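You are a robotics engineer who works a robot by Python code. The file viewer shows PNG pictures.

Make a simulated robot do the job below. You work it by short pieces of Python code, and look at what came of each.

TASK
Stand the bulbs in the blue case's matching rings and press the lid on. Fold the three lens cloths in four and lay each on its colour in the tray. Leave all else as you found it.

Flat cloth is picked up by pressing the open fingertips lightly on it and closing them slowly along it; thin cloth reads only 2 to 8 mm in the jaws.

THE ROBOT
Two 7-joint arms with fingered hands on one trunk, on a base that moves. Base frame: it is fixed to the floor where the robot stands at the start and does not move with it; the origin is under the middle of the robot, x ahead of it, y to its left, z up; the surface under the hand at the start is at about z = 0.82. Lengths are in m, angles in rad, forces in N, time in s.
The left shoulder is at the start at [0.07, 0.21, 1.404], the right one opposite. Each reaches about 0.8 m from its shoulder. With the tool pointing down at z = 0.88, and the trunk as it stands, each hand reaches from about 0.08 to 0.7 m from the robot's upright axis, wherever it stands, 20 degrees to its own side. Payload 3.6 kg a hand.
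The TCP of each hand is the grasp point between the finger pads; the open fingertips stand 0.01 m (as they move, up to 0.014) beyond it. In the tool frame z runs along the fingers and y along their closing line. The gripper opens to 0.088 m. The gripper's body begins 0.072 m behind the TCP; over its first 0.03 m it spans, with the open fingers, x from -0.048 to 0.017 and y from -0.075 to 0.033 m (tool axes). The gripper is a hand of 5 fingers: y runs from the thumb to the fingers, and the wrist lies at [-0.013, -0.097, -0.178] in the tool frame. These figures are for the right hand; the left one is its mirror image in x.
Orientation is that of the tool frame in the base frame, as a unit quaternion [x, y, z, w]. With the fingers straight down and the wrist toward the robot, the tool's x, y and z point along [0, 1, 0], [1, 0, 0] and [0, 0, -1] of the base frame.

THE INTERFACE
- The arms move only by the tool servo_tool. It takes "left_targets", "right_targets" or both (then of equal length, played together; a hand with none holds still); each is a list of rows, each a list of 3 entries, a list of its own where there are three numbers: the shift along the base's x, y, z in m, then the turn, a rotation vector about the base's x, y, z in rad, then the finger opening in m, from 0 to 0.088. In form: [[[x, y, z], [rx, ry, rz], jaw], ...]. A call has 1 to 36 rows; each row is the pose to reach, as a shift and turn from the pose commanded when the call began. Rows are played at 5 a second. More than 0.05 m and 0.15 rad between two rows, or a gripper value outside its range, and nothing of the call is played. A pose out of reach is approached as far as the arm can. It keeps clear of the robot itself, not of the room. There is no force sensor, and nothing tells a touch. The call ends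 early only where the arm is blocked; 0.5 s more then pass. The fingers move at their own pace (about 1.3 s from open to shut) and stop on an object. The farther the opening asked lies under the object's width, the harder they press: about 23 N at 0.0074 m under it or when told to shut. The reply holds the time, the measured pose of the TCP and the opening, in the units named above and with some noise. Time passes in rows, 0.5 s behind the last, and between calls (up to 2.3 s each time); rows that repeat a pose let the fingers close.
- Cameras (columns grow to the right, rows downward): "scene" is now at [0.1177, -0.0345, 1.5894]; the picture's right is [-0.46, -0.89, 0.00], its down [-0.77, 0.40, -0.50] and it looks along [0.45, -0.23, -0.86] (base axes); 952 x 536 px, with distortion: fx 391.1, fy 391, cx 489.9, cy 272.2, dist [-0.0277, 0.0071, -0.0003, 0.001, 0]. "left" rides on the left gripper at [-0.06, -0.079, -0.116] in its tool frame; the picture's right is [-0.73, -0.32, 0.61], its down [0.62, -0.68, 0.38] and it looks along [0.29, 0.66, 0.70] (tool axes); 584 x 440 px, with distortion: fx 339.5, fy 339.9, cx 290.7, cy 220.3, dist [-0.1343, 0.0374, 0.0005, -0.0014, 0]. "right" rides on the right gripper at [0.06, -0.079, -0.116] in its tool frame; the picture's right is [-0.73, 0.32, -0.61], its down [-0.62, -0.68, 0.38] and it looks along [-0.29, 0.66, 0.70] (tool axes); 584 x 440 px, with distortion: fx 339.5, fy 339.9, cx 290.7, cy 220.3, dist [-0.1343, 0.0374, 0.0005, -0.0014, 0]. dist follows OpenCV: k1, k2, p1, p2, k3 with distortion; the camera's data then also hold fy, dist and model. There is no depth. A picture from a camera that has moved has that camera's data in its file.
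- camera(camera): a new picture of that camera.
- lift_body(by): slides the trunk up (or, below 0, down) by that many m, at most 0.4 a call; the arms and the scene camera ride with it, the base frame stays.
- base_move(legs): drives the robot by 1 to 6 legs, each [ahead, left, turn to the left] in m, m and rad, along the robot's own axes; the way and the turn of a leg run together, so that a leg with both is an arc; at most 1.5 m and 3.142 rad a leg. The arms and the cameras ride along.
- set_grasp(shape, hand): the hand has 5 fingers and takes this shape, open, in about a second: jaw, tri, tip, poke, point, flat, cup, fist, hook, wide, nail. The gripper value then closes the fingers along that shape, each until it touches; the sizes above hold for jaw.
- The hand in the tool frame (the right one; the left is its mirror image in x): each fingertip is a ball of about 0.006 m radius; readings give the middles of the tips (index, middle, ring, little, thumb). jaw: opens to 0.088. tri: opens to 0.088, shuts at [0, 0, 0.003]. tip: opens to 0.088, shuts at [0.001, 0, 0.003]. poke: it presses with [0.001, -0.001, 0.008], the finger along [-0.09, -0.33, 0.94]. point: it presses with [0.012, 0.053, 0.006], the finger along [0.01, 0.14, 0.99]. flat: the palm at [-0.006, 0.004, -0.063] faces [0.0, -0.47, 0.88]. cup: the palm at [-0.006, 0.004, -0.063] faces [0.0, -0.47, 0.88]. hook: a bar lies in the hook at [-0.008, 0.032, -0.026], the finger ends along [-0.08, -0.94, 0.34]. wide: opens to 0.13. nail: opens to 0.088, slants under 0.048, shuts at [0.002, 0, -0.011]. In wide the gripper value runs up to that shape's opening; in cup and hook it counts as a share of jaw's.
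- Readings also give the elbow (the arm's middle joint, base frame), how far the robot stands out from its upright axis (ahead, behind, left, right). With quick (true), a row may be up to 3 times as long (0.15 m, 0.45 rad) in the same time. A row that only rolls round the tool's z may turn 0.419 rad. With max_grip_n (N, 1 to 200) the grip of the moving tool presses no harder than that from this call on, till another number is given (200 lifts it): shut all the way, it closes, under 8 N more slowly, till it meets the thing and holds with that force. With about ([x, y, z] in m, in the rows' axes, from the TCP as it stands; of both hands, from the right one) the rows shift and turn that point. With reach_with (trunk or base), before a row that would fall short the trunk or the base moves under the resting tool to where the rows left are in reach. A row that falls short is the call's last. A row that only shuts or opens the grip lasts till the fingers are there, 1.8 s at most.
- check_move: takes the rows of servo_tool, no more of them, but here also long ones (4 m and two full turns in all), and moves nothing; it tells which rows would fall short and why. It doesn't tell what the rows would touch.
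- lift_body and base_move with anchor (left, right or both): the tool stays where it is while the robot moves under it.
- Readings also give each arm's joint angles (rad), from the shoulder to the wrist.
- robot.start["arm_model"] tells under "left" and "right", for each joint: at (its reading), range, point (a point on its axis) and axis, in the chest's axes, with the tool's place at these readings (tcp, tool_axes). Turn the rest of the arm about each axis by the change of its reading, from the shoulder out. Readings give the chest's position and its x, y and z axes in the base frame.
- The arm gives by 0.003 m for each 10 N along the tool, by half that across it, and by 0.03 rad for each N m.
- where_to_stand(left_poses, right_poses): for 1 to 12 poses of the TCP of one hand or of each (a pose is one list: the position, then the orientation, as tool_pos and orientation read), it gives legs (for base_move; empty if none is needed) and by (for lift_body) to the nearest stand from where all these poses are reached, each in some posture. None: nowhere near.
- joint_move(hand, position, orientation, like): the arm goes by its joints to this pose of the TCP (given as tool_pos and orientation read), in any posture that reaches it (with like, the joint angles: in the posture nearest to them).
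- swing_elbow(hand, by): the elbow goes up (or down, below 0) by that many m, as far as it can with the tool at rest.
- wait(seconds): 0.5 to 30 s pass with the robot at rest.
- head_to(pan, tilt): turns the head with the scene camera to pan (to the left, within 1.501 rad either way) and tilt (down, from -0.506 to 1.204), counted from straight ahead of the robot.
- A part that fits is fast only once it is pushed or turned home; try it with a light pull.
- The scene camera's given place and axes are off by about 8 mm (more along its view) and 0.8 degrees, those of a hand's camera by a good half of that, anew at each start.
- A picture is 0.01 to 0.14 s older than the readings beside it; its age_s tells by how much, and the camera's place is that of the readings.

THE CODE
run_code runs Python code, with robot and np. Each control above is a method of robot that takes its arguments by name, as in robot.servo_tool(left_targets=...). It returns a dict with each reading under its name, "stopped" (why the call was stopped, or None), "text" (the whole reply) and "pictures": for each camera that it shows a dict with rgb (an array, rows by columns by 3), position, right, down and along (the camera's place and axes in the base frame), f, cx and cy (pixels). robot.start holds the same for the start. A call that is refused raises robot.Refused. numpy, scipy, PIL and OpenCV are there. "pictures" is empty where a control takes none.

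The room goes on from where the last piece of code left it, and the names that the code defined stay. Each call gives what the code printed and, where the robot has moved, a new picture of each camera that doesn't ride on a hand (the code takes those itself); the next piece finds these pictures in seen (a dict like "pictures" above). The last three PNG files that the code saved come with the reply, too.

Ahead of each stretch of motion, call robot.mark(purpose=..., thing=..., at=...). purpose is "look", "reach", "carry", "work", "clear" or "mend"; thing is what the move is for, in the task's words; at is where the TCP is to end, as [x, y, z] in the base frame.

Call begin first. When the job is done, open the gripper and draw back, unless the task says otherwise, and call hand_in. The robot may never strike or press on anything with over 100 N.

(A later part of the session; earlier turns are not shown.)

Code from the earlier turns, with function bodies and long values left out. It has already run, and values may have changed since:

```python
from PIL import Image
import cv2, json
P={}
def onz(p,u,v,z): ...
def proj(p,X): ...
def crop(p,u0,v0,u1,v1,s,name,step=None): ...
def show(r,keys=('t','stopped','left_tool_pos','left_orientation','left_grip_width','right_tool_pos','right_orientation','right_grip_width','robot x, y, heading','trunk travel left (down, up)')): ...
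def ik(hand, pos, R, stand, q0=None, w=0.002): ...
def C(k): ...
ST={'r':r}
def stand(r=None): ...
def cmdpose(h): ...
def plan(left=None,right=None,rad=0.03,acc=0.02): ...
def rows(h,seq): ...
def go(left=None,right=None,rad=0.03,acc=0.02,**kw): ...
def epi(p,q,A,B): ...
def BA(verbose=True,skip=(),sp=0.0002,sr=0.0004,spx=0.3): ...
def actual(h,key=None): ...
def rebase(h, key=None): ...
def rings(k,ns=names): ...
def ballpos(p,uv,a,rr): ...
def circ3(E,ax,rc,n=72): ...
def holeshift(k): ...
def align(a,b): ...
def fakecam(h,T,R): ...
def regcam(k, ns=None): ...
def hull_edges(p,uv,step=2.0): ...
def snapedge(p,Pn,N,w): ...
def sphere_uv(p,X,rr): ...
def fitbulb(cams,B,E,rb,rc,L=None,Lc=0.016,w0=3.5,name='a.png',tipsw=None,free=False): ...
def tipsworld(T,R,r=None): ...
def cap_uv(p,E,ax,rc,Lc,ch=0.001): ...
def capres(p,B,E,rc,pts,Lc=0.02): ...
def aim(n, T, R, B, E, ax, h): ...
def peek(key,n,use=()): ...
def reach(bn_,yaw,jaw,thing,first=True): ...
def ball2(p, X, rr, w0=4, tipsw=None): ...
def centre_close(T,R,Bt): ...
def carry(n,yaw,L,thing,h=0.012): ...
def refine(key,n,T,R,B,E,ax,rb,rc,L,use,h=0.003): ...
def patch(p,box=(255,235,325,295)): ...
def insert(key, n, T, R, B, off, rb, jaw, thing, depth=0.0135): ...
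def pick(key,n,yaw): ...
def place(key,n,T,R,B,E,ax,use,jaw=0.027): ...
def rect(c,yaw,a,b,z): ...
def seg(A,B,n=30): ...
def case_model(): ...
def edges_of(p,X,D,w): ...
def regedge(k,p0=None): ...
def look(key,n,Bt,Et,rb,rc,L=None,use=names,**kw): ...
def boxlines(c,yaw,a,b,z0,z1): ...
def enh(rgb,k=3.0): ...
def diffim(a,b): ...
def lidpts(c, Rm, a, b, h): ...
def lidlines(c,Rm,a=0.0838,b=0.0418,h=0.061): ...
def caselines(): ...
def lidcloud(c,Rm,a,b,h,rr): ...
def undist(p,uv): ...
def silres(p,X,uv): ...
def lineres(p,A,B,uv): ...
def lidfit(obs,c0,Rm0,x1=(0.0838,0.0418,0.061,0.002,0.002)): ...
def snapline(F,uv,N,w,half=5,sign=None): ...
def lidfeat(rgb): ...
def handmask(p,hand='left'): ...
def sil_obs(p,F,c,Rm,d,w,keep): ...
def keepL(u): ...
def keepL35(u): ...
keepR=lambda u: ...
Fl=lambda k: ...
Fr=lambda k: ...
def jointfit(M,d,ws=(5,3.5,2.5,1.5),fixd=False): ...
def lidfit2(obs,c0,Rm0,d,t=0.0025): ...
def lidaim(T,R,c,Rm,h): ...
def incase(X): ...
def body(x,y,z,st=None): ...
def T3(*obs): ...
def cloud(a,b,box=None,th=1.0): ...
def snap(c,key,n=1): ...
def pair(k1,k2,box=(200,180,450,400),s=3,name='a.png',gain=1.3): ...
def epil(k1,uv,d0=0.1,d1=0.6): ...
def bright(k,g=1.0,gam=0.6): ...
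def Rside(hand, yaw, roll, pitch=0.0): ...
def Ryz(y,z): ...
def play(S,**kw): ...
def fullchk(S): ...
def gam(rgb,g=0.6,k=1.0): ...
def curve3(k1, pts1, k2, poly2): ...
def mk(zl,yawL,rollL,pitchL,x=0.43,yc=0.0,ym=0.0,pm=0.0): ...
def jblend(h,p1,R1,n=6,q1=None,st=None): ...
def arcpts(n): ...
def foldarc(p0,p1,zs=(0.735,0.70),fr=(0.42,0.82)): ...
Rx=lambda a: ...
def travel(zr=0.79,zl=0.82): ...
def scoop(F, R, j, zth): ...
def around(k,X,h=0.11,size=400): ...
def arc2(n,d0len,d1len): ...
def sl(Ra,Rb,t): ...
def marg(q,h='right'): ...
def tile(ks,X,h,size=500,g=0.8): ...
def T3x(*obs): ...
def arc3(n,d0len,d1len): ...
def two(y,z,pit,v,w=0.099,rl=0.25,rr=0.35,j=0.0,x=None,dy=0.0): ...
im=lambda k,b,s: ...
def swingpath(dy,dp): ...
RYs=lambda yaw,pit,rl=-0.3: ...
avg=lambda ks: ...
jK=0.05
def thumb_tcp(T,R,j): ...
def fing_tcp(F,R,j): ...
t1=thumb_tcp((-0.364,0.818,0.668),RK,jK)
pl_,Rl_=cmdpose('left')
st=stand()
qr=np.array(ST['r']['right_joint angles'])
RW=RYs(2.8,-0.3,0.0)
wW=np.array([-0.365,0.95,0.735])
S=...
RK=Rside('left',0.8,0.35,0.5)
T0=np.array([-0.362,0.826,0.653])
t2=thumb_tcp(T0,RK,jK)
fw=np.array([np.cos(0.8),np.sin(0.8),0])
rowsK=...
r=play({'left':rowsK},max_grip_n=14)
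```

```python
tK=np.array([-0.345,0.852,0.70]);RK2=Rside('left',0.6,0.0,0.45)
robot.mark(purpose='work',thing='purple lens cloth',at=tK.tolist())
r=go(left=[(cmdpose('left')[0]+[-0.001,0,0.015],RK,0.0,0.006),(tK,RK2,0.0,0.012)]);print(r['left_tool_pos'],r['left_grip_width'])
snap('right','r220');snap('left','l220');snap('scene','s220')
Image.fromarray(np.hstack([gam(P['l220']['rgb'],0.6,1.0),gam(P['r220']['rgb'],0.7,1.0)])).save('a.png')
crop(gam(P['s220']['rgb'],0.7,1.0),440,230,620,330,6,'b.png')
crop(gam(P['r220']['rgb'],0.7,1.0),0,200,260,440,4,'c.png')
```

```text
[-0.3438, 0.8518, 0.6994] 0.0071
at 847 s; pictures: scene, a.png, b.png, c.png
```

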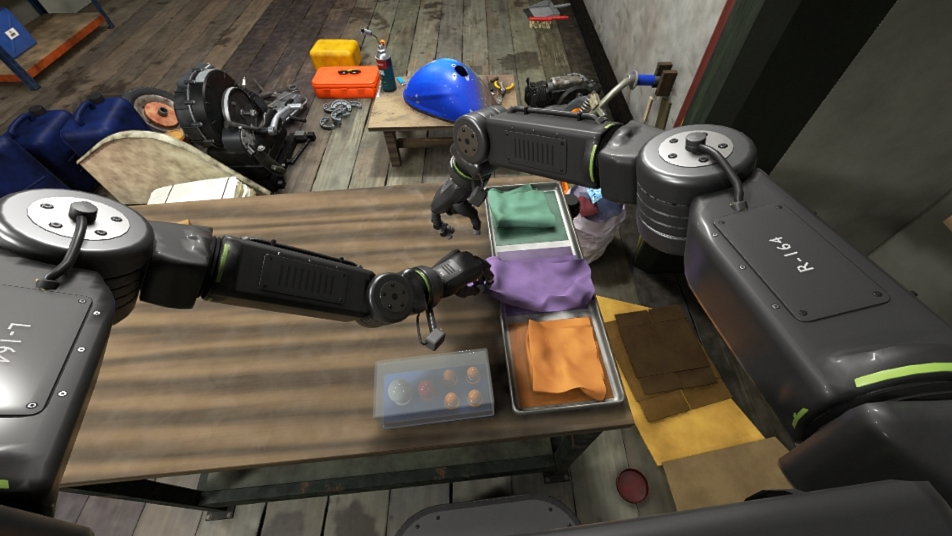

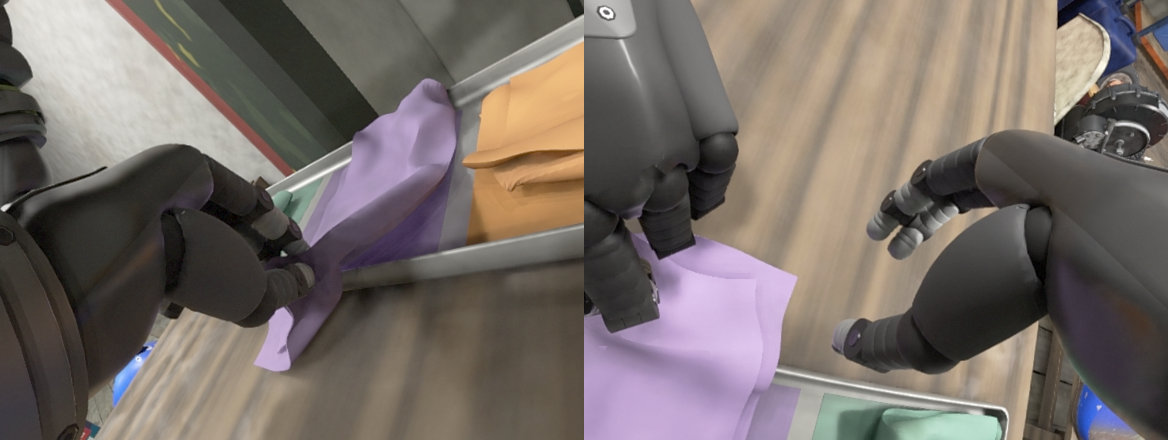

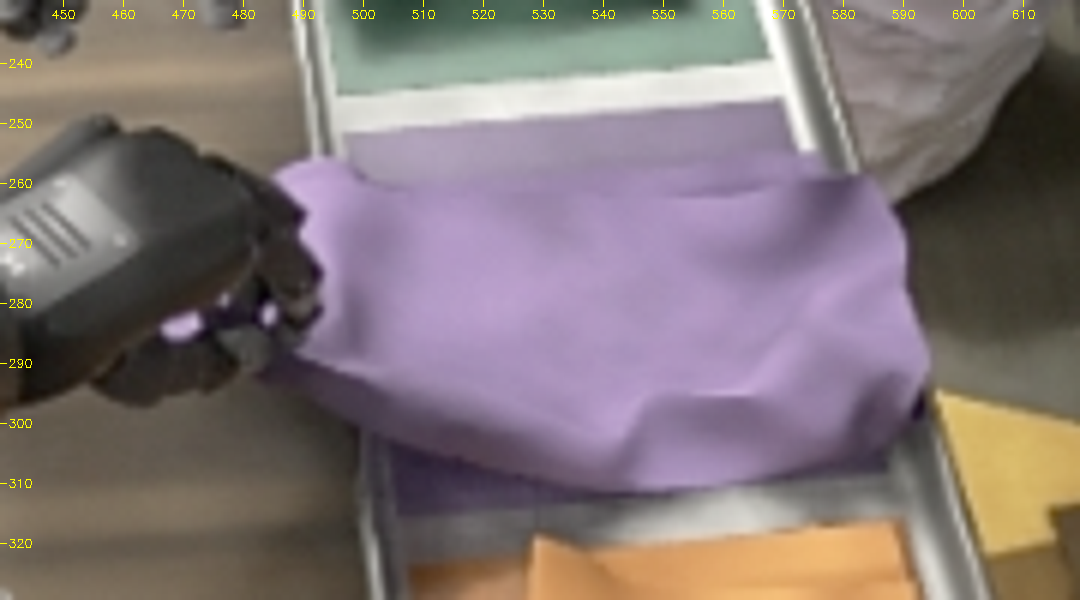

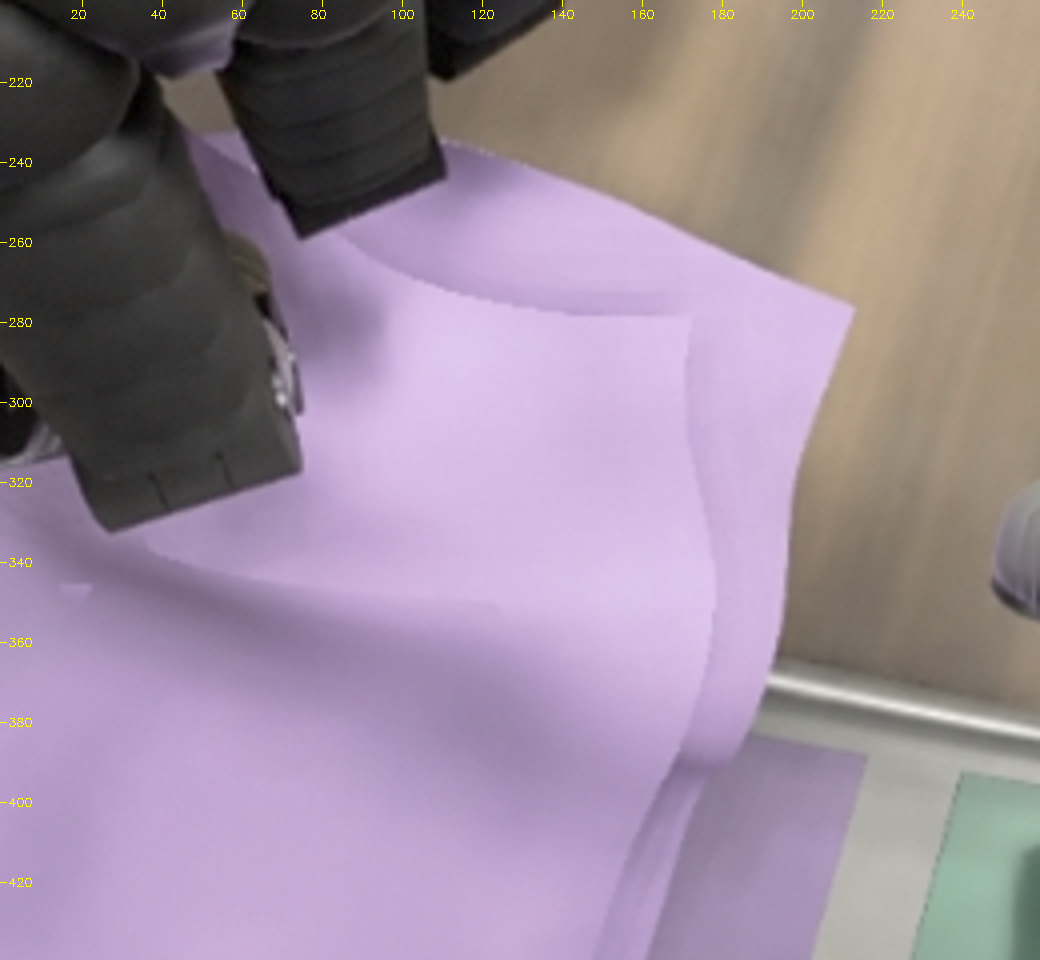

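```python
crop(gam(P['l220']['rgb'],0.5,1.1),230,230,370,390,7,'a.png')
print('Bcorner',T3(('r220',213,277),('l220',254.5,364.5)))
curve3('r220',[(190,267),(160,253),(130,240),(110,234)],'l220',[(254.5,364.5),(262,367),(272,371),(283,372),(290,369)]);
print('Acorner',[np.round(onz(C('r220'),172,278,z),3).tolist() for z in (0.655,0.665,0.675)],[np.round(proj(C('l220'),onz(C('r220'),172,278,z)[None])[0]).tolist() for z in (0.655,0.665,0.675)])
```

```text
Bcorner (array([-0.3651,  0.9414,  0.6451]), np.float64(0.1))
(190, 267) [-0.367   0.9252  0.6457] [266. 369.] 0.1
(160, 253) [-0.3694  0.9047  0.6492] [279. 372.] 0.1
(130, 240) [-0.3704  0.8858  0.6568] [289. 369.] 0.2
(110, 234) [-0.3695  0.8749  0.6628] [290. 369.] 7.0
Acorner [[-0.357, 0.915, 0.655], [-0.356, 0.913, 0.665], [-0.356, 0.912, 0.675]] [[271.0, 348.0], [262.0, 339.0], [252.0, 330.0]]
at 847 s; pictures: a.png
```

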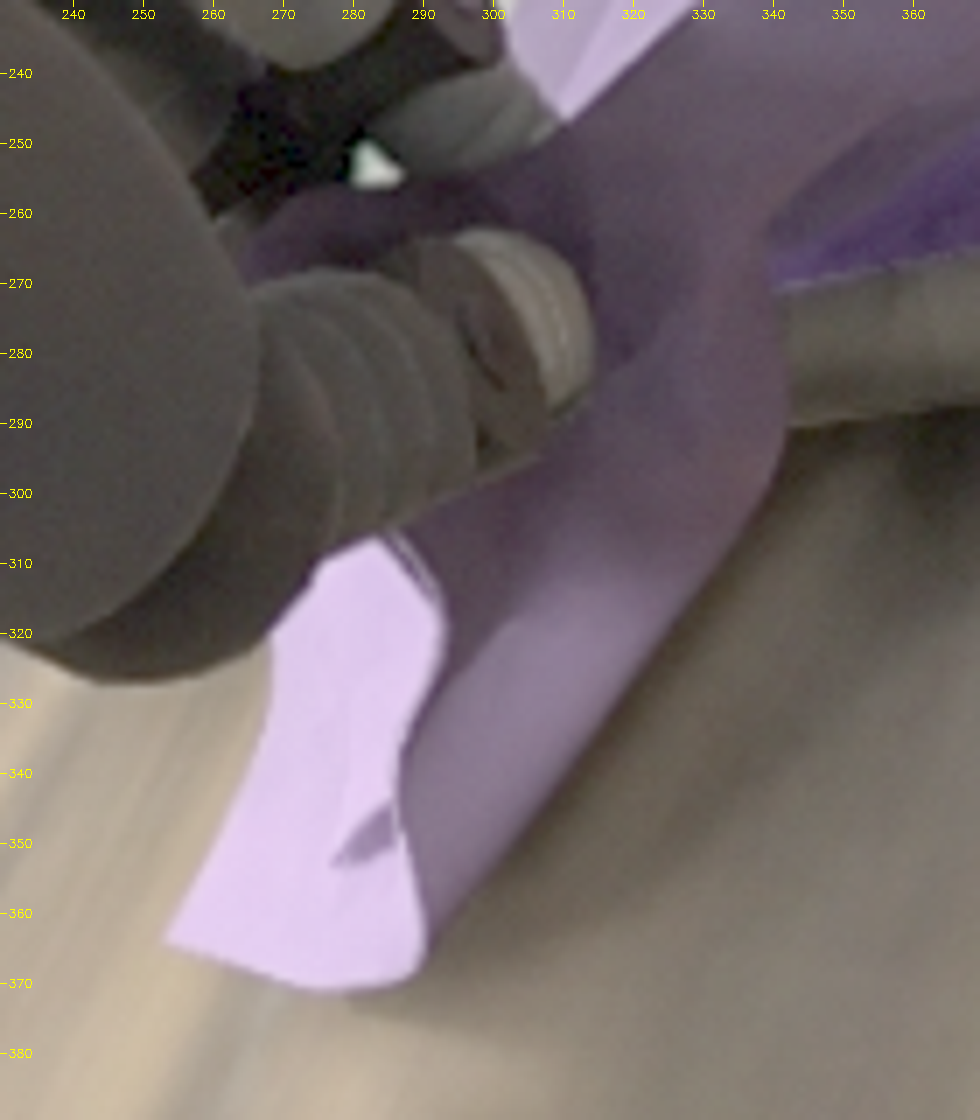

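```python
snap('scene','s221');snap('left','l221');snap('right','r221')
crop(gam(P['s221']['rgb'],0.7,1.0),330,130,730,430,3,'a.png')
Image.fromarray(im('l221',(0,0,584,440),2)).save('b.png')
Image.fromarray(im('r221',(0,0,584,440),2)).save('c.png')
show(ST['r'])
```

```text
{'t': 847.0, 'stopped': None, 'left_tool_pos': [-0.3438, 0.8518, 0.6994], 'left_orientation': [0.455, 0.862, 0.199, 0.104], 'left_grip_width': 0.0071, 'right_tool_pos': [-0.3643, 0.9497, 0.7336], 'right_orientation': [-0.571, 0.807, -0.122, 0.084], 'right_grip_width': 0.0392, 'robot x, y, heading': [-0.391, 0.3481, 1.552], 'trunk travel left (down, up)': [-0.608, 0.332]}
at 847 s; pictures: a.png, b.png, c.png
```

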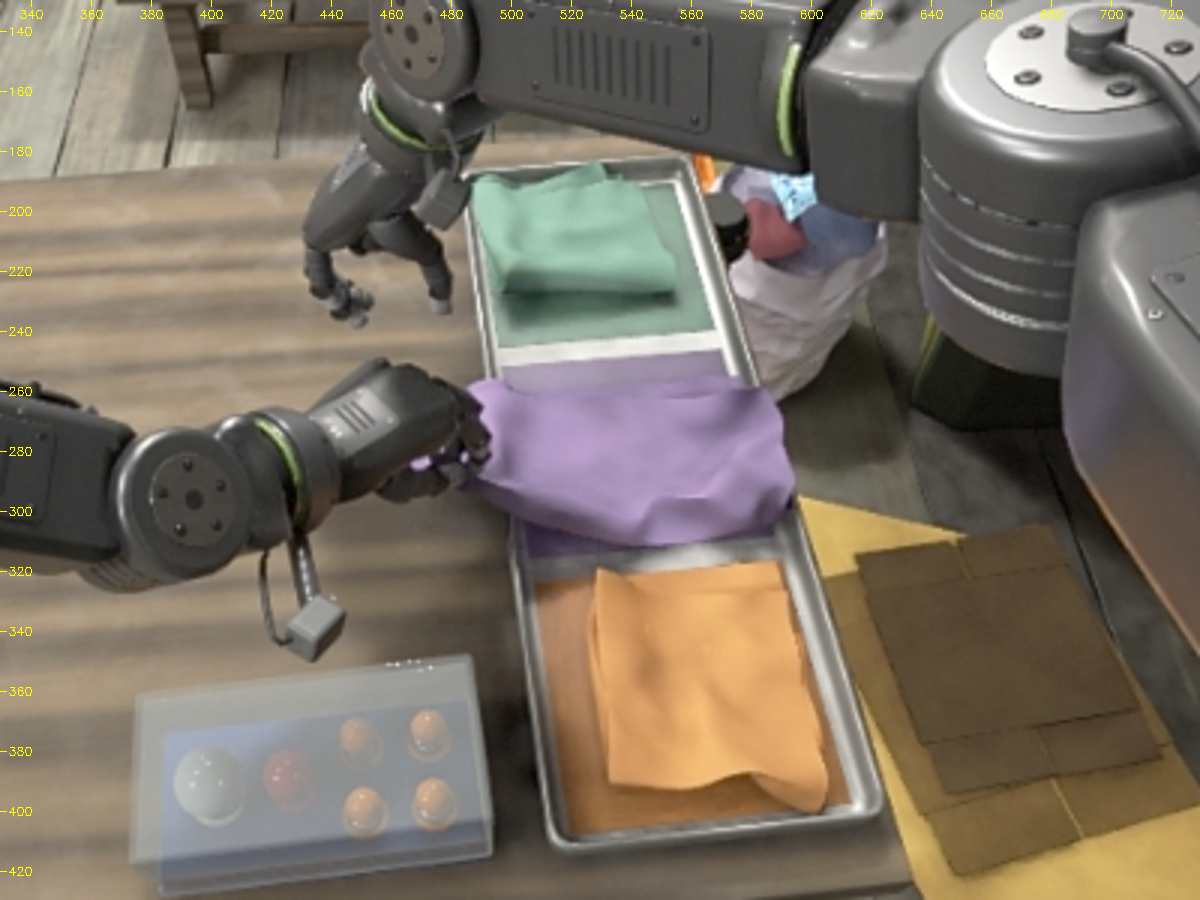

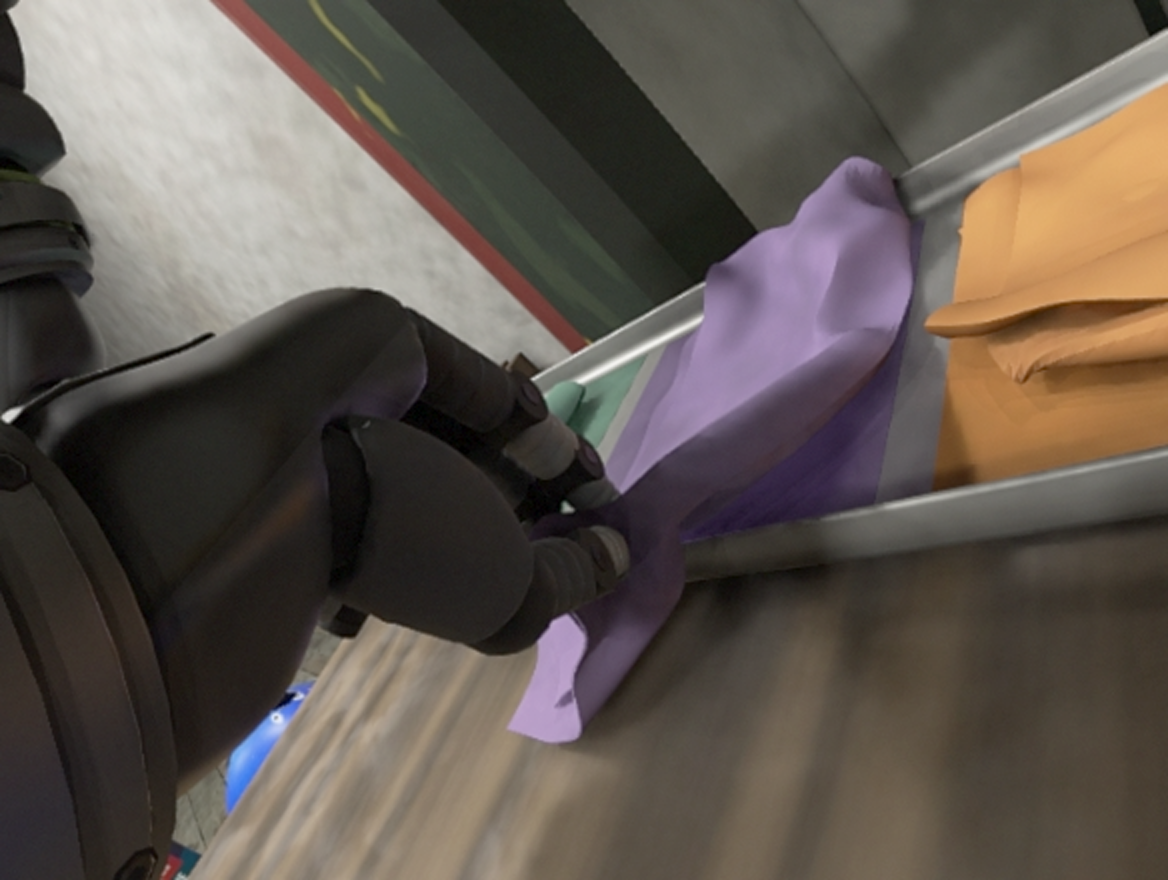

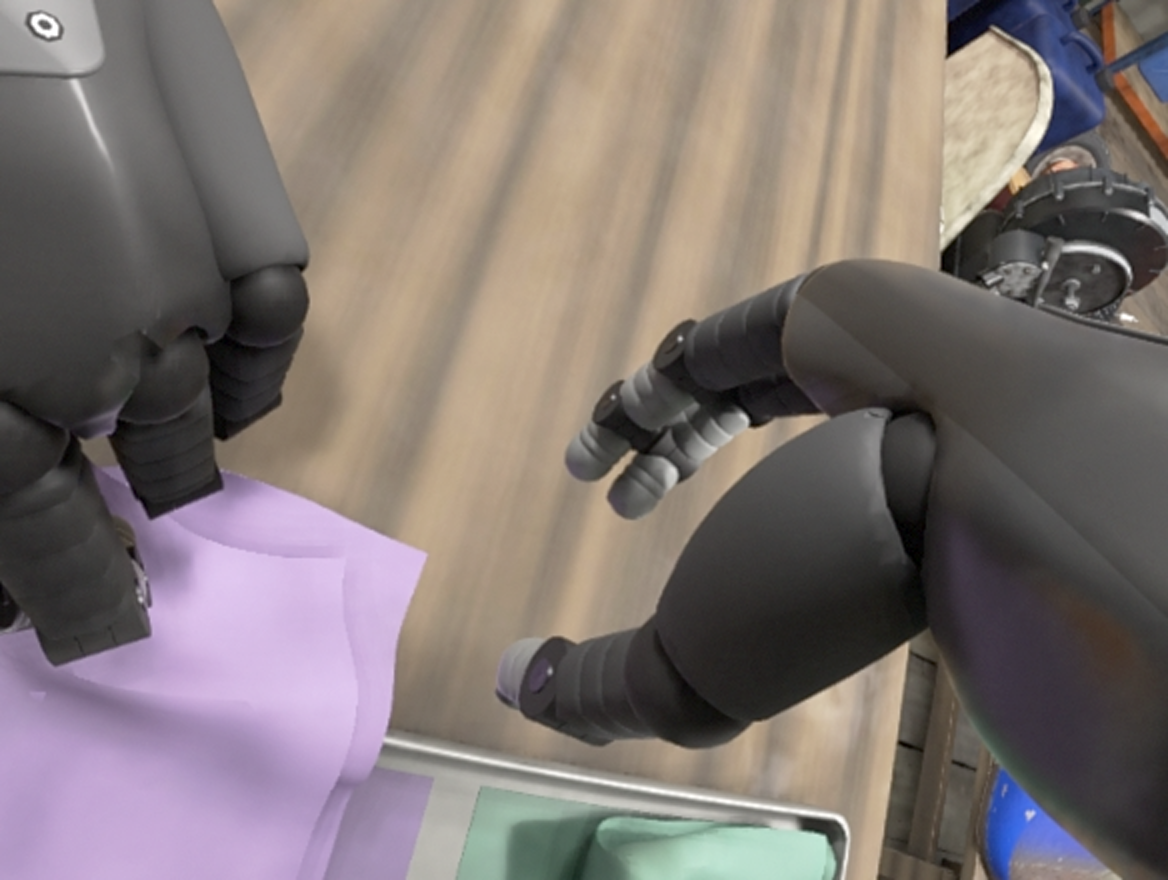

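```python
r=ST['r']
for k,v in r.items():
    if k not in('pictures','text'): print(k, np.round(v,3).tolist() if isinstance(v,(list,np.ndarray,float)) else v)
def caps(h,p,R,j):
    s=1 if h=='right' else -1
    L=[]
    for x in (0.005,-0.009):
        a=(x,j/2+0.006,0.003);b=(x+0.002,j/2+0.024,-0.03);c=(x+0.003,0.02,-0.075)
        L+=[(a,b,0.0075),(b,c,0.009)]
    for x in (-0.024,-0.039):
        L+=[((x,0.018,-0.078),(x,0.02,-0.04),0.009),((x,0.02,-0.04),(x,-0.005,-0.04),0.008)]
    L+=[((0,-j/2-0.0065,0.0025),(0,-j/2-0.02,-0.025),0.009),((0,-j/2-0.02,-0.025),(0,-0.04,-0.06),0.012),((0,-0.04,-0.06),(-0.005,-0.055,-0.1),0.02)]
    for x in (0.0,-0.03): L+=[((x,0.012,-0.085),(x*0.5-0.006,-0.06,-0.145),0.019)]
    L+=[((-0.013,-0.065,-0.148),(-0.013,-0.097,-0.178),0.036),((0.06,-0.079,-0.116),(0.064,-0.089,-0.127),0.02)]
    M=np.diag([s,1,1])
    return [(p+R@M@np.array(a),p+R@M@np.array(b),rr) for a,b,rr in L]
def clear(A,B):
    t=np.linspace(0,1,9)[:,None];best=(9,)
    for i,(a,b,r1) in enumerate(A):
        X=a+(b-a)*t
        for k,(c,d,r2) in enumerate(B):
            Y=c+(d-c)*t;dd=np.linalg.norm(X[:,None]-Y[None],axis=2).min()-r1-r2
            if dd<best[0]: best=(round(dd,3),i,k)
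    return best
def draw(key,Cs,s=2,box=None):
    img=im(key,(0,0,P[key]['rgb'].shape[1],P[key]['rgb'].shape[0]),s).copy();c=C(key)
    for a,b,rr in Cs:
        for t in np.linspace(0,1,4):
            X=a+(b-a)*t;d=(X-c['position'])@np.array(c['along'])
            if d<0.03: continue
            u=proj(c,X)[0]*s
            if np.abs(u).max()<4000: cv2.circle(img,(int(u[0]),int(u[1])),int(rr/d*c['f']*s),(0,255,0),1)
    return img if box is None else img[box[1]*s:box[3]*s,box[0]*s:box[2]*s]
A=caps('left',*cmdpose('left'),0.007);B=caps('right',*cmdpose('right'),0.04)
print(clear(A,B))
Image.fromarray(draw('r221',A+B)).save('a.png')
Image.fromarray(draw('s221',A+B,4,(350,130,600,380))).save('b.png')
```

```text
stopped None
t 847.0
left_tool_pos [-0.344, 0.852, 0.699]
left_orientation [0.455, 0.862, 0.199, 0.104]
left_grip_width 0.007
left_shape tri
left_fingertips [[-0.007, 0.009, 0.003], [0.008, 0.006, 0.002], [0.021, -0.004, -0.056], [0.031, -0.006, -0.06], [-0.003, -0.002, -0.0]]
left_joint angles [1.44, 0.421, -2.267, 1.695, 2.454, 0.457, -0.888]
left_elbow [-0.697, 0.71, 1.015]
right_tool_pos [-0.364, 0.95, 0.734]
right_orientation [-0.571, 0.807, -0.122, 0.084]
right_grip_width 0.039
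right_shape tri
right_fingertips [[0.007, 0.026, 0.003], [-0.007, 0.026, 0.003], [-0.022, -0.006, -0.045], [-0.031, -0.006, -0.052], [-0.0, -0.026, 0.003]]
right_joint angles [1.419, 0.127, -1.812, 0.862, 1.826, -0.977, -0.595]
right_elbow [-0.16, 0.718, 1.017]
left joints allow a turn about the tool's z of [0.349, -0.349]
trunk travel left (down, up) [-0.608, 0.332]
robot x, y, heading [-0.391, 0.348, 1.552]
stands out [0.664, 0.267, 0.391, 0.295]
chest position [-0.388, 0.354, 1.072]
chest axes [[0.021, 1.0, -0.004], [-1.0, 0.021, -0.0], [-0.0, 0.004, 1.0]]
head pan, tilt [-0.099, 0.948]
(np.float64(0.044), 6, 8)
at 847 s; pictures: a.png, b.png
```

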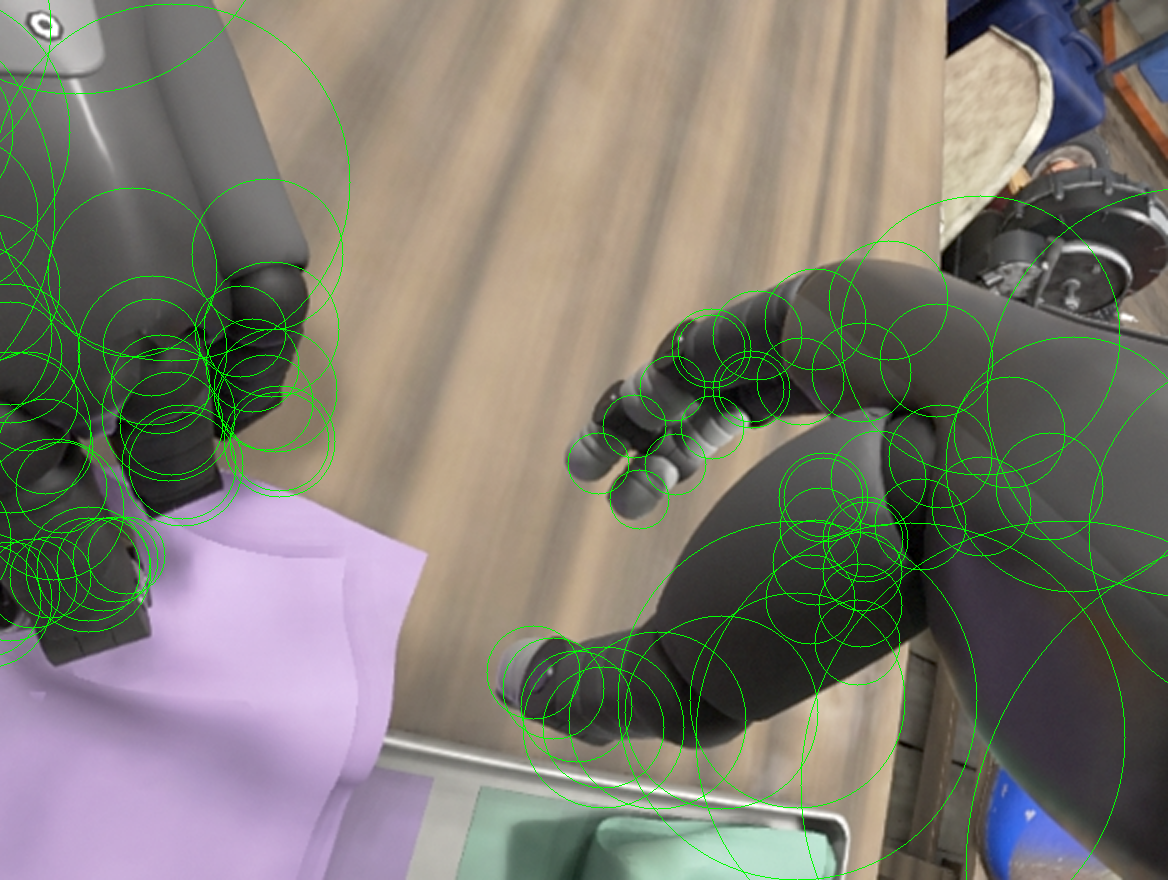

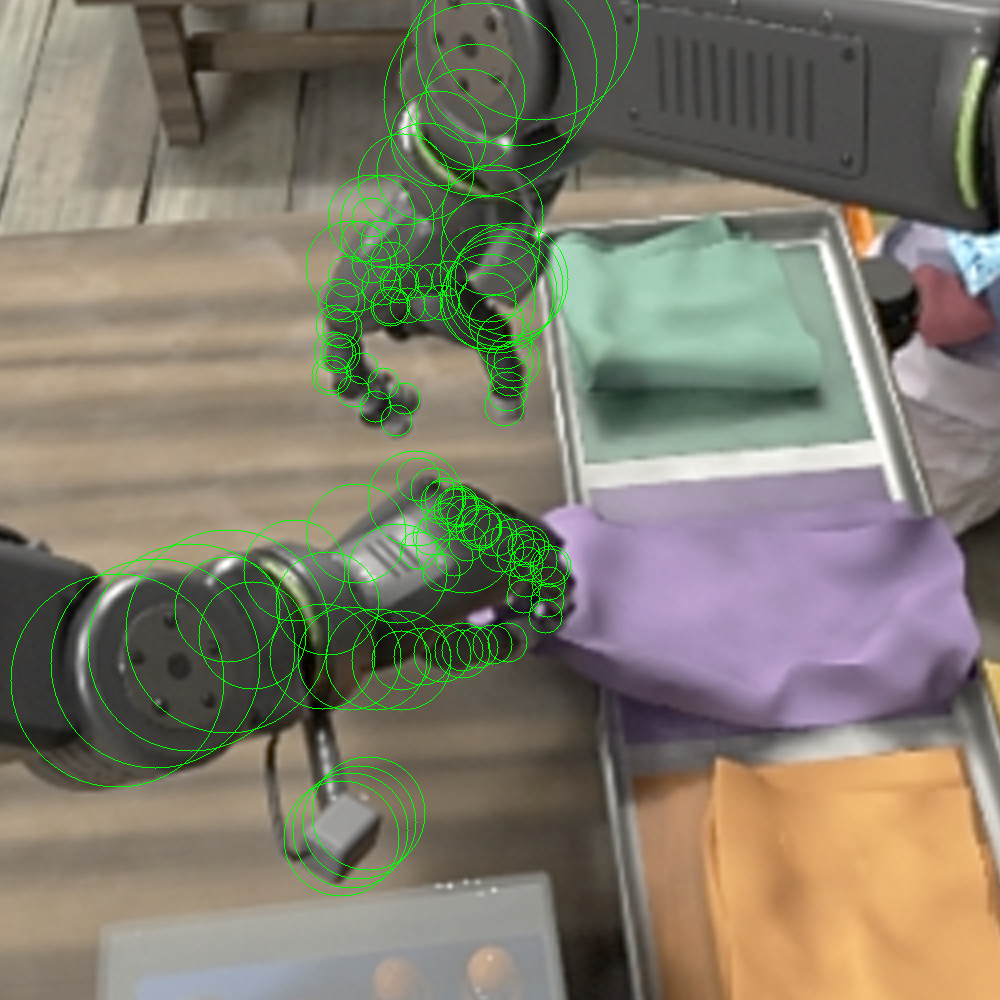

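```python
st=stand();qL=np.array(r['left_joint angles']);qR=np.array(r['right_joint angles'])
def casecl(Cs):
    best=9
    lo=np.array([-0.52,0.645,0.64]);hi=np.array([-0.35,0.735,0.712])
    for a,b,rr in Cs:
        for t in np.linspace(0,1,5):
            X=a+(b-a)*t;best=min(best,np.linalg.norm(X-np.clip(X,lo,hi))-rr)
    return round(best,3)
RR=[]
for ry,rp,rr_ in [(2.95,-0.45,0),(2.95,-0.45,0.15),(2.8,-0.45,0.1),(3.1,-0.45,0.1),(2.95,-0.45,-0.15)]:
    R=RYs(ry,rp,rr_);p=fing_tcp((-0.355,0.9,0.653),R,0.04);q,e,_=ik('right',p,R,st,qR)
    p2=fing_tcp((-0.39,0.9,0.653),R,0.04);q2,e2,_=ik('right',p2,R,st,qR)
    print(ry,rp,rr_,p.round(3),round(e,4),marg(q),round(e2,4),marg(q2),R[:,2].round(2));RR.append(caps('right',p,R,0.04)+caps('right',p2,R,0.04))
for ly,lr,lp in [(0.6,0,0.45),(0.6,-0.3,0.45),(0.4,-0.35,0.3),(0.4,-0.5,0.3),(0.2,-0.5,0.3),(0.6,-0.5,0.2),(0.3,-0.45,0.1)]:
    R=Rside('left',ly,lr,lp);p=np.array([-0.345,0.852,0.71]);q,e,el=ik('left',p,R,st,qL);A=caps('left',p,R,0.007)
    print(ly,lr,lp,round(e,4),marg(q,'left'),'case',casecl(A),'cam',A[-1][0].round(3),'el',el.round(2),[clear(A,B)[0] for B in RR])
```

```text
2.95 -0.45 0 [-0.333  0.896  0.667] 0.0 0.37 0.0 0.36 [ 0.43 -0.08 -0.9 ]
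2.95 -0.45 0.15 [-0.333  0.898  0.667] 0.0 0.26 0.0001 0.24 [ 0.4  -0.21 -0.89]
2.8 -0.45 0.1 [-0.334  0.894  0.667] 0.0 0.33 0.0 0.32 [ 0.38 -0.23 -0.9 ]
3.1 -0.45 0.1 [-0.333  0.9    0.667] 0.0 0.27 0.0 0.25 [ 0.43 -0.11 -0.9 ]
2.95 -0.45 -0.15 [-0.334  0.894  0.667] 0.0 0.43 0.0 0.42 [ 0.45  0.05 -0.89]
0.6 0 0.45 0.0 0.31 case 0.048 cam [-0.411  0.734  0.78 ] el [-0.71  0.7   1.01] [np.float64(-0.023), np.float64(-0.008), np.float64(-0.019), np.float64(-0.008), np.float64(-0.024)]
0.6 -0.3 0.45 0.0 0.1 case 0.027 cam [-0.401  0.719  0.759] el [-0.71  0.7   0.99] [np.float64(-0.024), np.float64(-0.013), np.float64(-0.024), np.float64(-0.011), np.float64(-0.035)]
0.4 -0.35 0.3 0.0001 0.08 case 0.04 cam [-0.412  0.73   0.772] el [-0.67  0.72  1.05] [np.float64(-0.03), np.float64(-0.022), np.float64(-0.03), np.float64(-0.023), np.float64(-0.036)]
0.4 -0.5 0.3 0.0001 0.0 case 0.026 cam [-0.409  0.722  0.758] el [-0.68  0.72  1.03] [np.float64(-0.031), np.float64(-0.012), np.float64(-0.019), np.float64(-0.015), np.float64(-0.026)]
0.2 -0.5 0.3 0.0 0.26 case 0.026 cam [-0.434  0.737  0.758] el [-0.68  0.72  1.04] [np.float64(-0.031), np.float64(-0.014), np.float64(-0.023), np.float64(-0.016), np.float64(-0.03)]
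0.6 -0.5 0.2 0.0316 0.0 case 0.035 cam [-0.372  0.713  0.767] el [-0.61  0.73  1.08] [np.float64(-0.026), np.float64(-0.012), np.float64(-0.021), np.float64(-0.017), np.float64(-0.032)]
0.3 -0.45 0.1 0.0119 0.0 case 0.049 cam [-0.401  0.729  0.781] el [-0.61  0.73  1.1 ] [np.float64(-0.036), np.float64(-0.017), np.float64(-0.025), np.float64(-0.021), np.float64(-0.034)]
at 847 s; pictures: none, as the robot has not moved
```

```python
LC={}
for ly in (0.0,0.2,0.4,0.6):
  for lr in (0,-0.2,-0.35):
    for lp in (0.45,0.6,0.75):
        R=Rside('left',ly,lr,lp);p=np.array([-0.345,0.852,0.71]);q,e,el=ik('left',p,R,st,qL);A=caps('left',p,R,0.007)
        if e<0.002 and marg(q,'left')>0.12 and casecl(A)>0.012: LC[(ly,lr,lp)]=(A,marg(q,'left'),casecl(A))
print(len(LC),[(k,v[1],v[2]) for k,v in LC.items()])
out=[]
for ry in (2.6,2.8,2.95,3.15,3.35):
  for rp in (-0.3,-0.45):
    for rl in (0,0.15,0.3,0.45):
        R=RYs(ry,rp,rl);p=fing_tcp((-0.358,0.9,0.654),R,0.04);q,e,_=ik('right',p,R,st,qR)
        p2=fing_tcp((-0.385,0.9,0.654),R,0.04);q2,e2,_=ik('right',p2,R,st,qR)
        m=min(marg(q),marg(q2))
        if max(e,e2)>0.002 or m<0.08: continue
        B=caps('right',p,R,0.04)+caps('right',p2,R,0.04)
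        cs=sorted([(float(clear(v[0],B)[0]),k) for k,v in LC.items()],reverse=True)[:3]
        print((ry,rp,rl),m,cs)
```

```text
24 [((0.0, 0, 0.45), 0.54, np.float64(0.069)), ((0.0, 0, 0.6), 0.68, np.float64(0.055)), ((0.0, 0, 0.75), 0.59, np.float64(0.041)), ((0.0, -0.2, 0.45), 0.85, np.float64(0.05)), ((0.0, -0.2, 0.6), 0.77, np.float64(0.038)), ((0.0, -0.2, 0.75), 0.65, np.float64(0.031)), ((0.0, -0.35, 0.45), 0.93, np.float64(0.036)), ((0.0, -0.35, 0.6), 0.82, np.float64(0.027)), ((0.0, -0.35, 0.75), 0.69, np.float64(0.026)), ((0.2, 0, 0.45), 0.93, np.float64(0.056)), ((0.2, 0, 0.6), 0.94, np.float64(0.038)), ((0.2, 0, 0.75), 0.86, np.float64(0.019)), ((0.2, -0.2, 0.45), 0.74, np.float64(0.039)), ((0.2, -0.2, 0.6), 0.96, np.float64(0.022)), ((0.2, -0.35, 0.45), 0.62, np.float64(0.025)), ((0.4, 0, 0.45), 0.55, np.float64(0.05)), ((0.4, 0, 0.6), 0.95, np.float64(0.03)), ((0.4, -0.2, 0.45), 0.42, np.float64(0.035)), ((0.4, -0.2, 0.6), 0.85, np.float64(0.016)), ((0.4, -0.35, 0.45), 0.35, np.float64(0.023)), ((0.6, 0, 0.45), 0.31, np.float64(0.048)), ((0.6, 0, 0.6), 0.57, np.float64(0.029)), ((0.6, -0.2, 0.45), 0.15, np.float64(0.035)), ((0.6, -0.2, 0.6), 0.45, np.float64(0.016))]
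(2.6, -0.3, 0) 0.49 [(-0.012, (0.4, 0, 0.6)), (-0.013, (0.2, 0, 0.75)), (-0.014, (0.6, 0, 0.6))]
(2.6, -0.3, 0.15) 0.45 [(0.0, (0.0, -0.35, 0.75)), (-0.001, (0.2, 0, 0.75)), (-0.003, (0.4, 0, 0.6))]
(2.6, -0.3, 0.3) 0.36 [(0.011, (0.0, -0.35, 0.75)), (0.01, (0.0, -0.35, 0.6)), (0.008, (0.0, -0.2, 0.75))]
(2.6, -0.3, 0.45) 0.19 [(0.018, (0.0, -0.35, 0.75)), (0.017, (0.0, -0.2, 0.75)), (0.017, (0.0, -0.35, 0.6))]
(2.6, -0.45, 0) 0.39 [(-0.016, (0.0, -0.35, 0.75)), (-0.017, (0.6, -0.2, 0.6)), (-0.017, (0.0, -0.35, 0.6))]
(2.6, -0.45, 0.15) 0.34 [(-0.001, (0.0, -0.35, 0.75)), (-0.006, (0.6, 0, 0.6)), (-0.008, (0.2, -0.2, 0.6))]
(2.6, -0.45, 0.3) 0.21 [(0.013, (0.0, -0.35, 0.75)), (0.008, (0.6, -0.2, 0.6)), (0.007, (0.6, 0, 0.6))]
(2.8, -0.3, 0) 0.47 [(-0.005, (0.6, 0, 0.6)), (-0.006, (0.4, -0.2, 0.6)), (-0.007, (0.0, -0.35, 0.75))]
(2.8, -0.3, 0.15) 0.39 [(0.008, (0.4, -0.2, 0.6)), (0.007, (0.0, -0.35, 0.75)), (0.006, (0.6, 0, 0.6))]
(2.8, -0.3, 0.3) 0.24 [(0.021, (0.0, -0.35, 0.75)), (0.017, (0.6, -0.2, 0.6)), (0.017, (0.4, -0.2, 0.6))]
(2.8, -0.45, 0) 0.38 [(-0.01, (0.0, -0.35, 0.75)), (-0.011, (0.0, -0.35, 0.6)), (-0.015, (0.6, -0.2, 0.6))]
(2.8, -0.45, 0.15) 0.28 [(0.005, (0.0, -0.35, 0.75)), (0.0, (0.6, 0, 0.6)), (-0.002, (0.6, -0.2, 0.6))]
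(2.95, -0.3, 0) 0.44 [(0.0, (0.6, -0.2, 0.6)), (-0.003, (0.4, -0.2, 0.6)), (-0.003, (0.0, -0.35, 0.75))]
(2.95, -0.3, 0.15) 0.33 [(0.015, (0.6, -0.2, 0.6)), (0.012, (0.4, -0.2, 0.6)), (0.011, (0.0, -0.35, 0.6))]
(2.95, -0.3, 0.3) 0.1 [(0.025, (0.4, -0.2, 0.6)), (0.024, (0.6, -0.2, 0.6)), (0.023, (0.0, -0.35, 0.75))]
(2.95, -0.45, 0) 0.36 [(-0.006, (0.0, -0.35, 0.75)), (-0.007, (0.0, -0.35, 0.6)), (-0.008, (0.4, -0.2, 0.6))]
(2.95, -0.45, 0.15) 0.24 [(0.009, (0.0, -0.35, 0.75)), (0.007, (0.6, 0, 0.6)), (0.005, (0.6, -0.2, 0.6))]
(3.15, -0.3, 0) 0.4 [(0.002, (0.4, -0.35, 0.45)), (0.002, (0.2, -0.35, 0.45)), (0.001, (0.6, -0.2, 0.6))]
(3.15, -0.3, 0.15) 0.24 [(0.016, (0.6, -0.2, 0.6)), (0.016, (0.4, -0.35, 0.45)), (0.015, (0.2, -0.35, 0.45))]
(3.15, -0.45, 0) 0.34 [(0.001, (0.6, -0.2, 0.6)), (-0.002, (0.4, -0.2, 0.6)), (-0.004, (0.0, -0.35, 0.6))]
(3.15, -0.45, 0.15) 0.17 [(0.014, (0.6, -0.2, 0.6)), (0.012, (0.4, -0.2, 0.6)), (0.009, (0.2, -0.2, 0.6))]
(3.35, -0.3, 0) 0.33 [(0.002, (0.4, -0.35, 0.45)), (0.001, (0.2, -0.35, 0.45)), (0.0, (0.6, -0.2, 0.6))]
(3.35, -0.3, 0.15) 0.11 [(0.018, (0.4, -0.35, 0.45)), (0.014, (0.6, -0.2, 0.6)), (0.014, (0.2, -0.35, 0.45))]
(3.35, -0.45, 0) 0.3 [(0.001, (0.4, -0.35, 0.45)), (-0.001, (0.2, -0.35, 0.45)), (-0.002, (0.6, -0.2, 0.6))]
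(3.35, -0.45, 0.15) 0.08 [(0.014, (0.6, -0.2, 0.6)), (0.01, (0.6, -0.2, 0.45)), (0.01, (0.4, -0.2, 0.6))]
at 847 s; pictures: none, as the robot has not moved
```

```python
RL3=Rside('left',0.5,-0.1,0.62);RR3=RYs(3.0,-0.4,0.17)
pR=fing_tcp((-0.392,0.922,0.685),RR3,0.055)
S=plan(left=[(np.array([-0.345,0.86,0.712]),RL3,0.0,0.012)],right=[(pR,RR3,0.055,0.02)])
print(pR,len(S['left']),[clear(caps('left',a[0],a[1],0.007),caps('right',*b))[0] for a,b in zip(S['left'],S['right'])])
c=robot.check_move(left_targets=rows('left',S['left']),right_targets=rows('right',S['right']));print(c['text'][:400])
```

```text
[-0.3622  0.9205  0.7006] 9 [np.float64(0.043), np.float64(0.041), np.float64(0.039), np.float64(0.037), np.float64(0.034), np.float64(0.03), np.float64(0.026), np.float64(0.023), np.float64(0.02)]
every row is in reach
left fingertips at the last pose, as now bent (base frame): [[-0.332, 0.858, 0.713], [-0.342, 0.869, 0.714], [-0.381, 0.858, 0.756], [-0.39, 0.864, 0.76], [-0.344, 0.857, 0.709]]
right fingertips at the last pose, as now bent (base frame): [[-0.386, 0.915, 0.688], [-0.384, 0.929, 0.686], [-0.37, 0.951, 0.74], [-0.37, 0.962, 0.745], [-0.337, 0.919, 0.707]]
at 847 s; pictures: scene
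```

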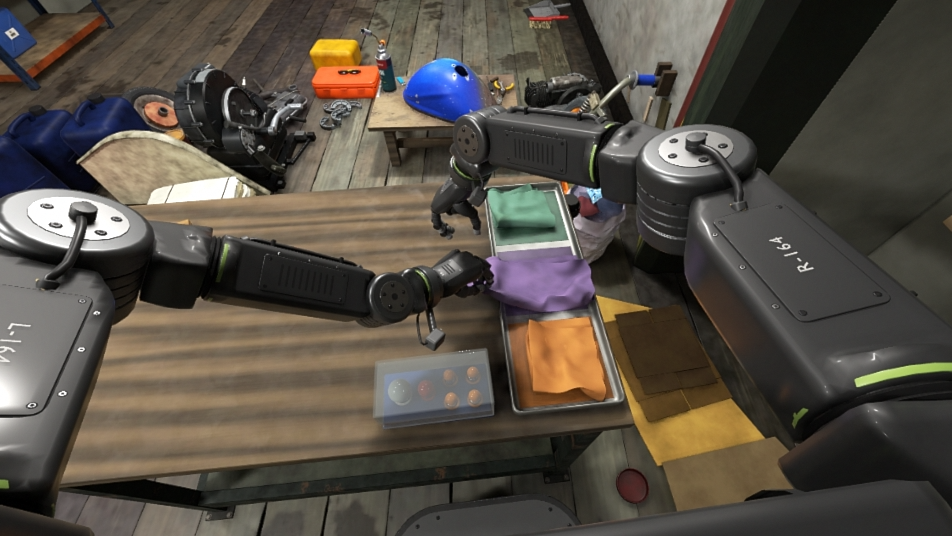

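```python
robot.mark(purpose='reach',thing='purple lens cloth',at=pR.tolist())
r=play(S);show(r)
snap('scene','s222');snap('left','l222');snap('right','r222')
crop(gam(P['s222']['rgb'],0.7,1.0),400,190,640,370,5,'a.png')
Image.fromarray(im('l222',(100,40,500,440),3)).save('b.png')
crop(gam(P['r222']['rgb'],0.7,1.0),0,120,400,440,3,'c.png')
```

```text
{'t': 850.1, 'stopped': None, 'left_tool_pos': [-0.3427, 0.8594, 0.7102], 'left_orientation': [0.498, 0.811, 0.287, 0.113], 'left_grip_width': 0.0071, 'right_tool_pos': [-0.3614, 0.921, 0.7], 'right_orientation': [-0.652, 0.727, -0.204, 0.063], 'right_grip_width': 0.0559, 'robot x, y, heading': [-0.391, 0.3481, 1.552], 'trunk travel left (down, up)': [-0.608, 0.332]}
at 850 s; pictures: scene, a.png, b.png, c.png
```

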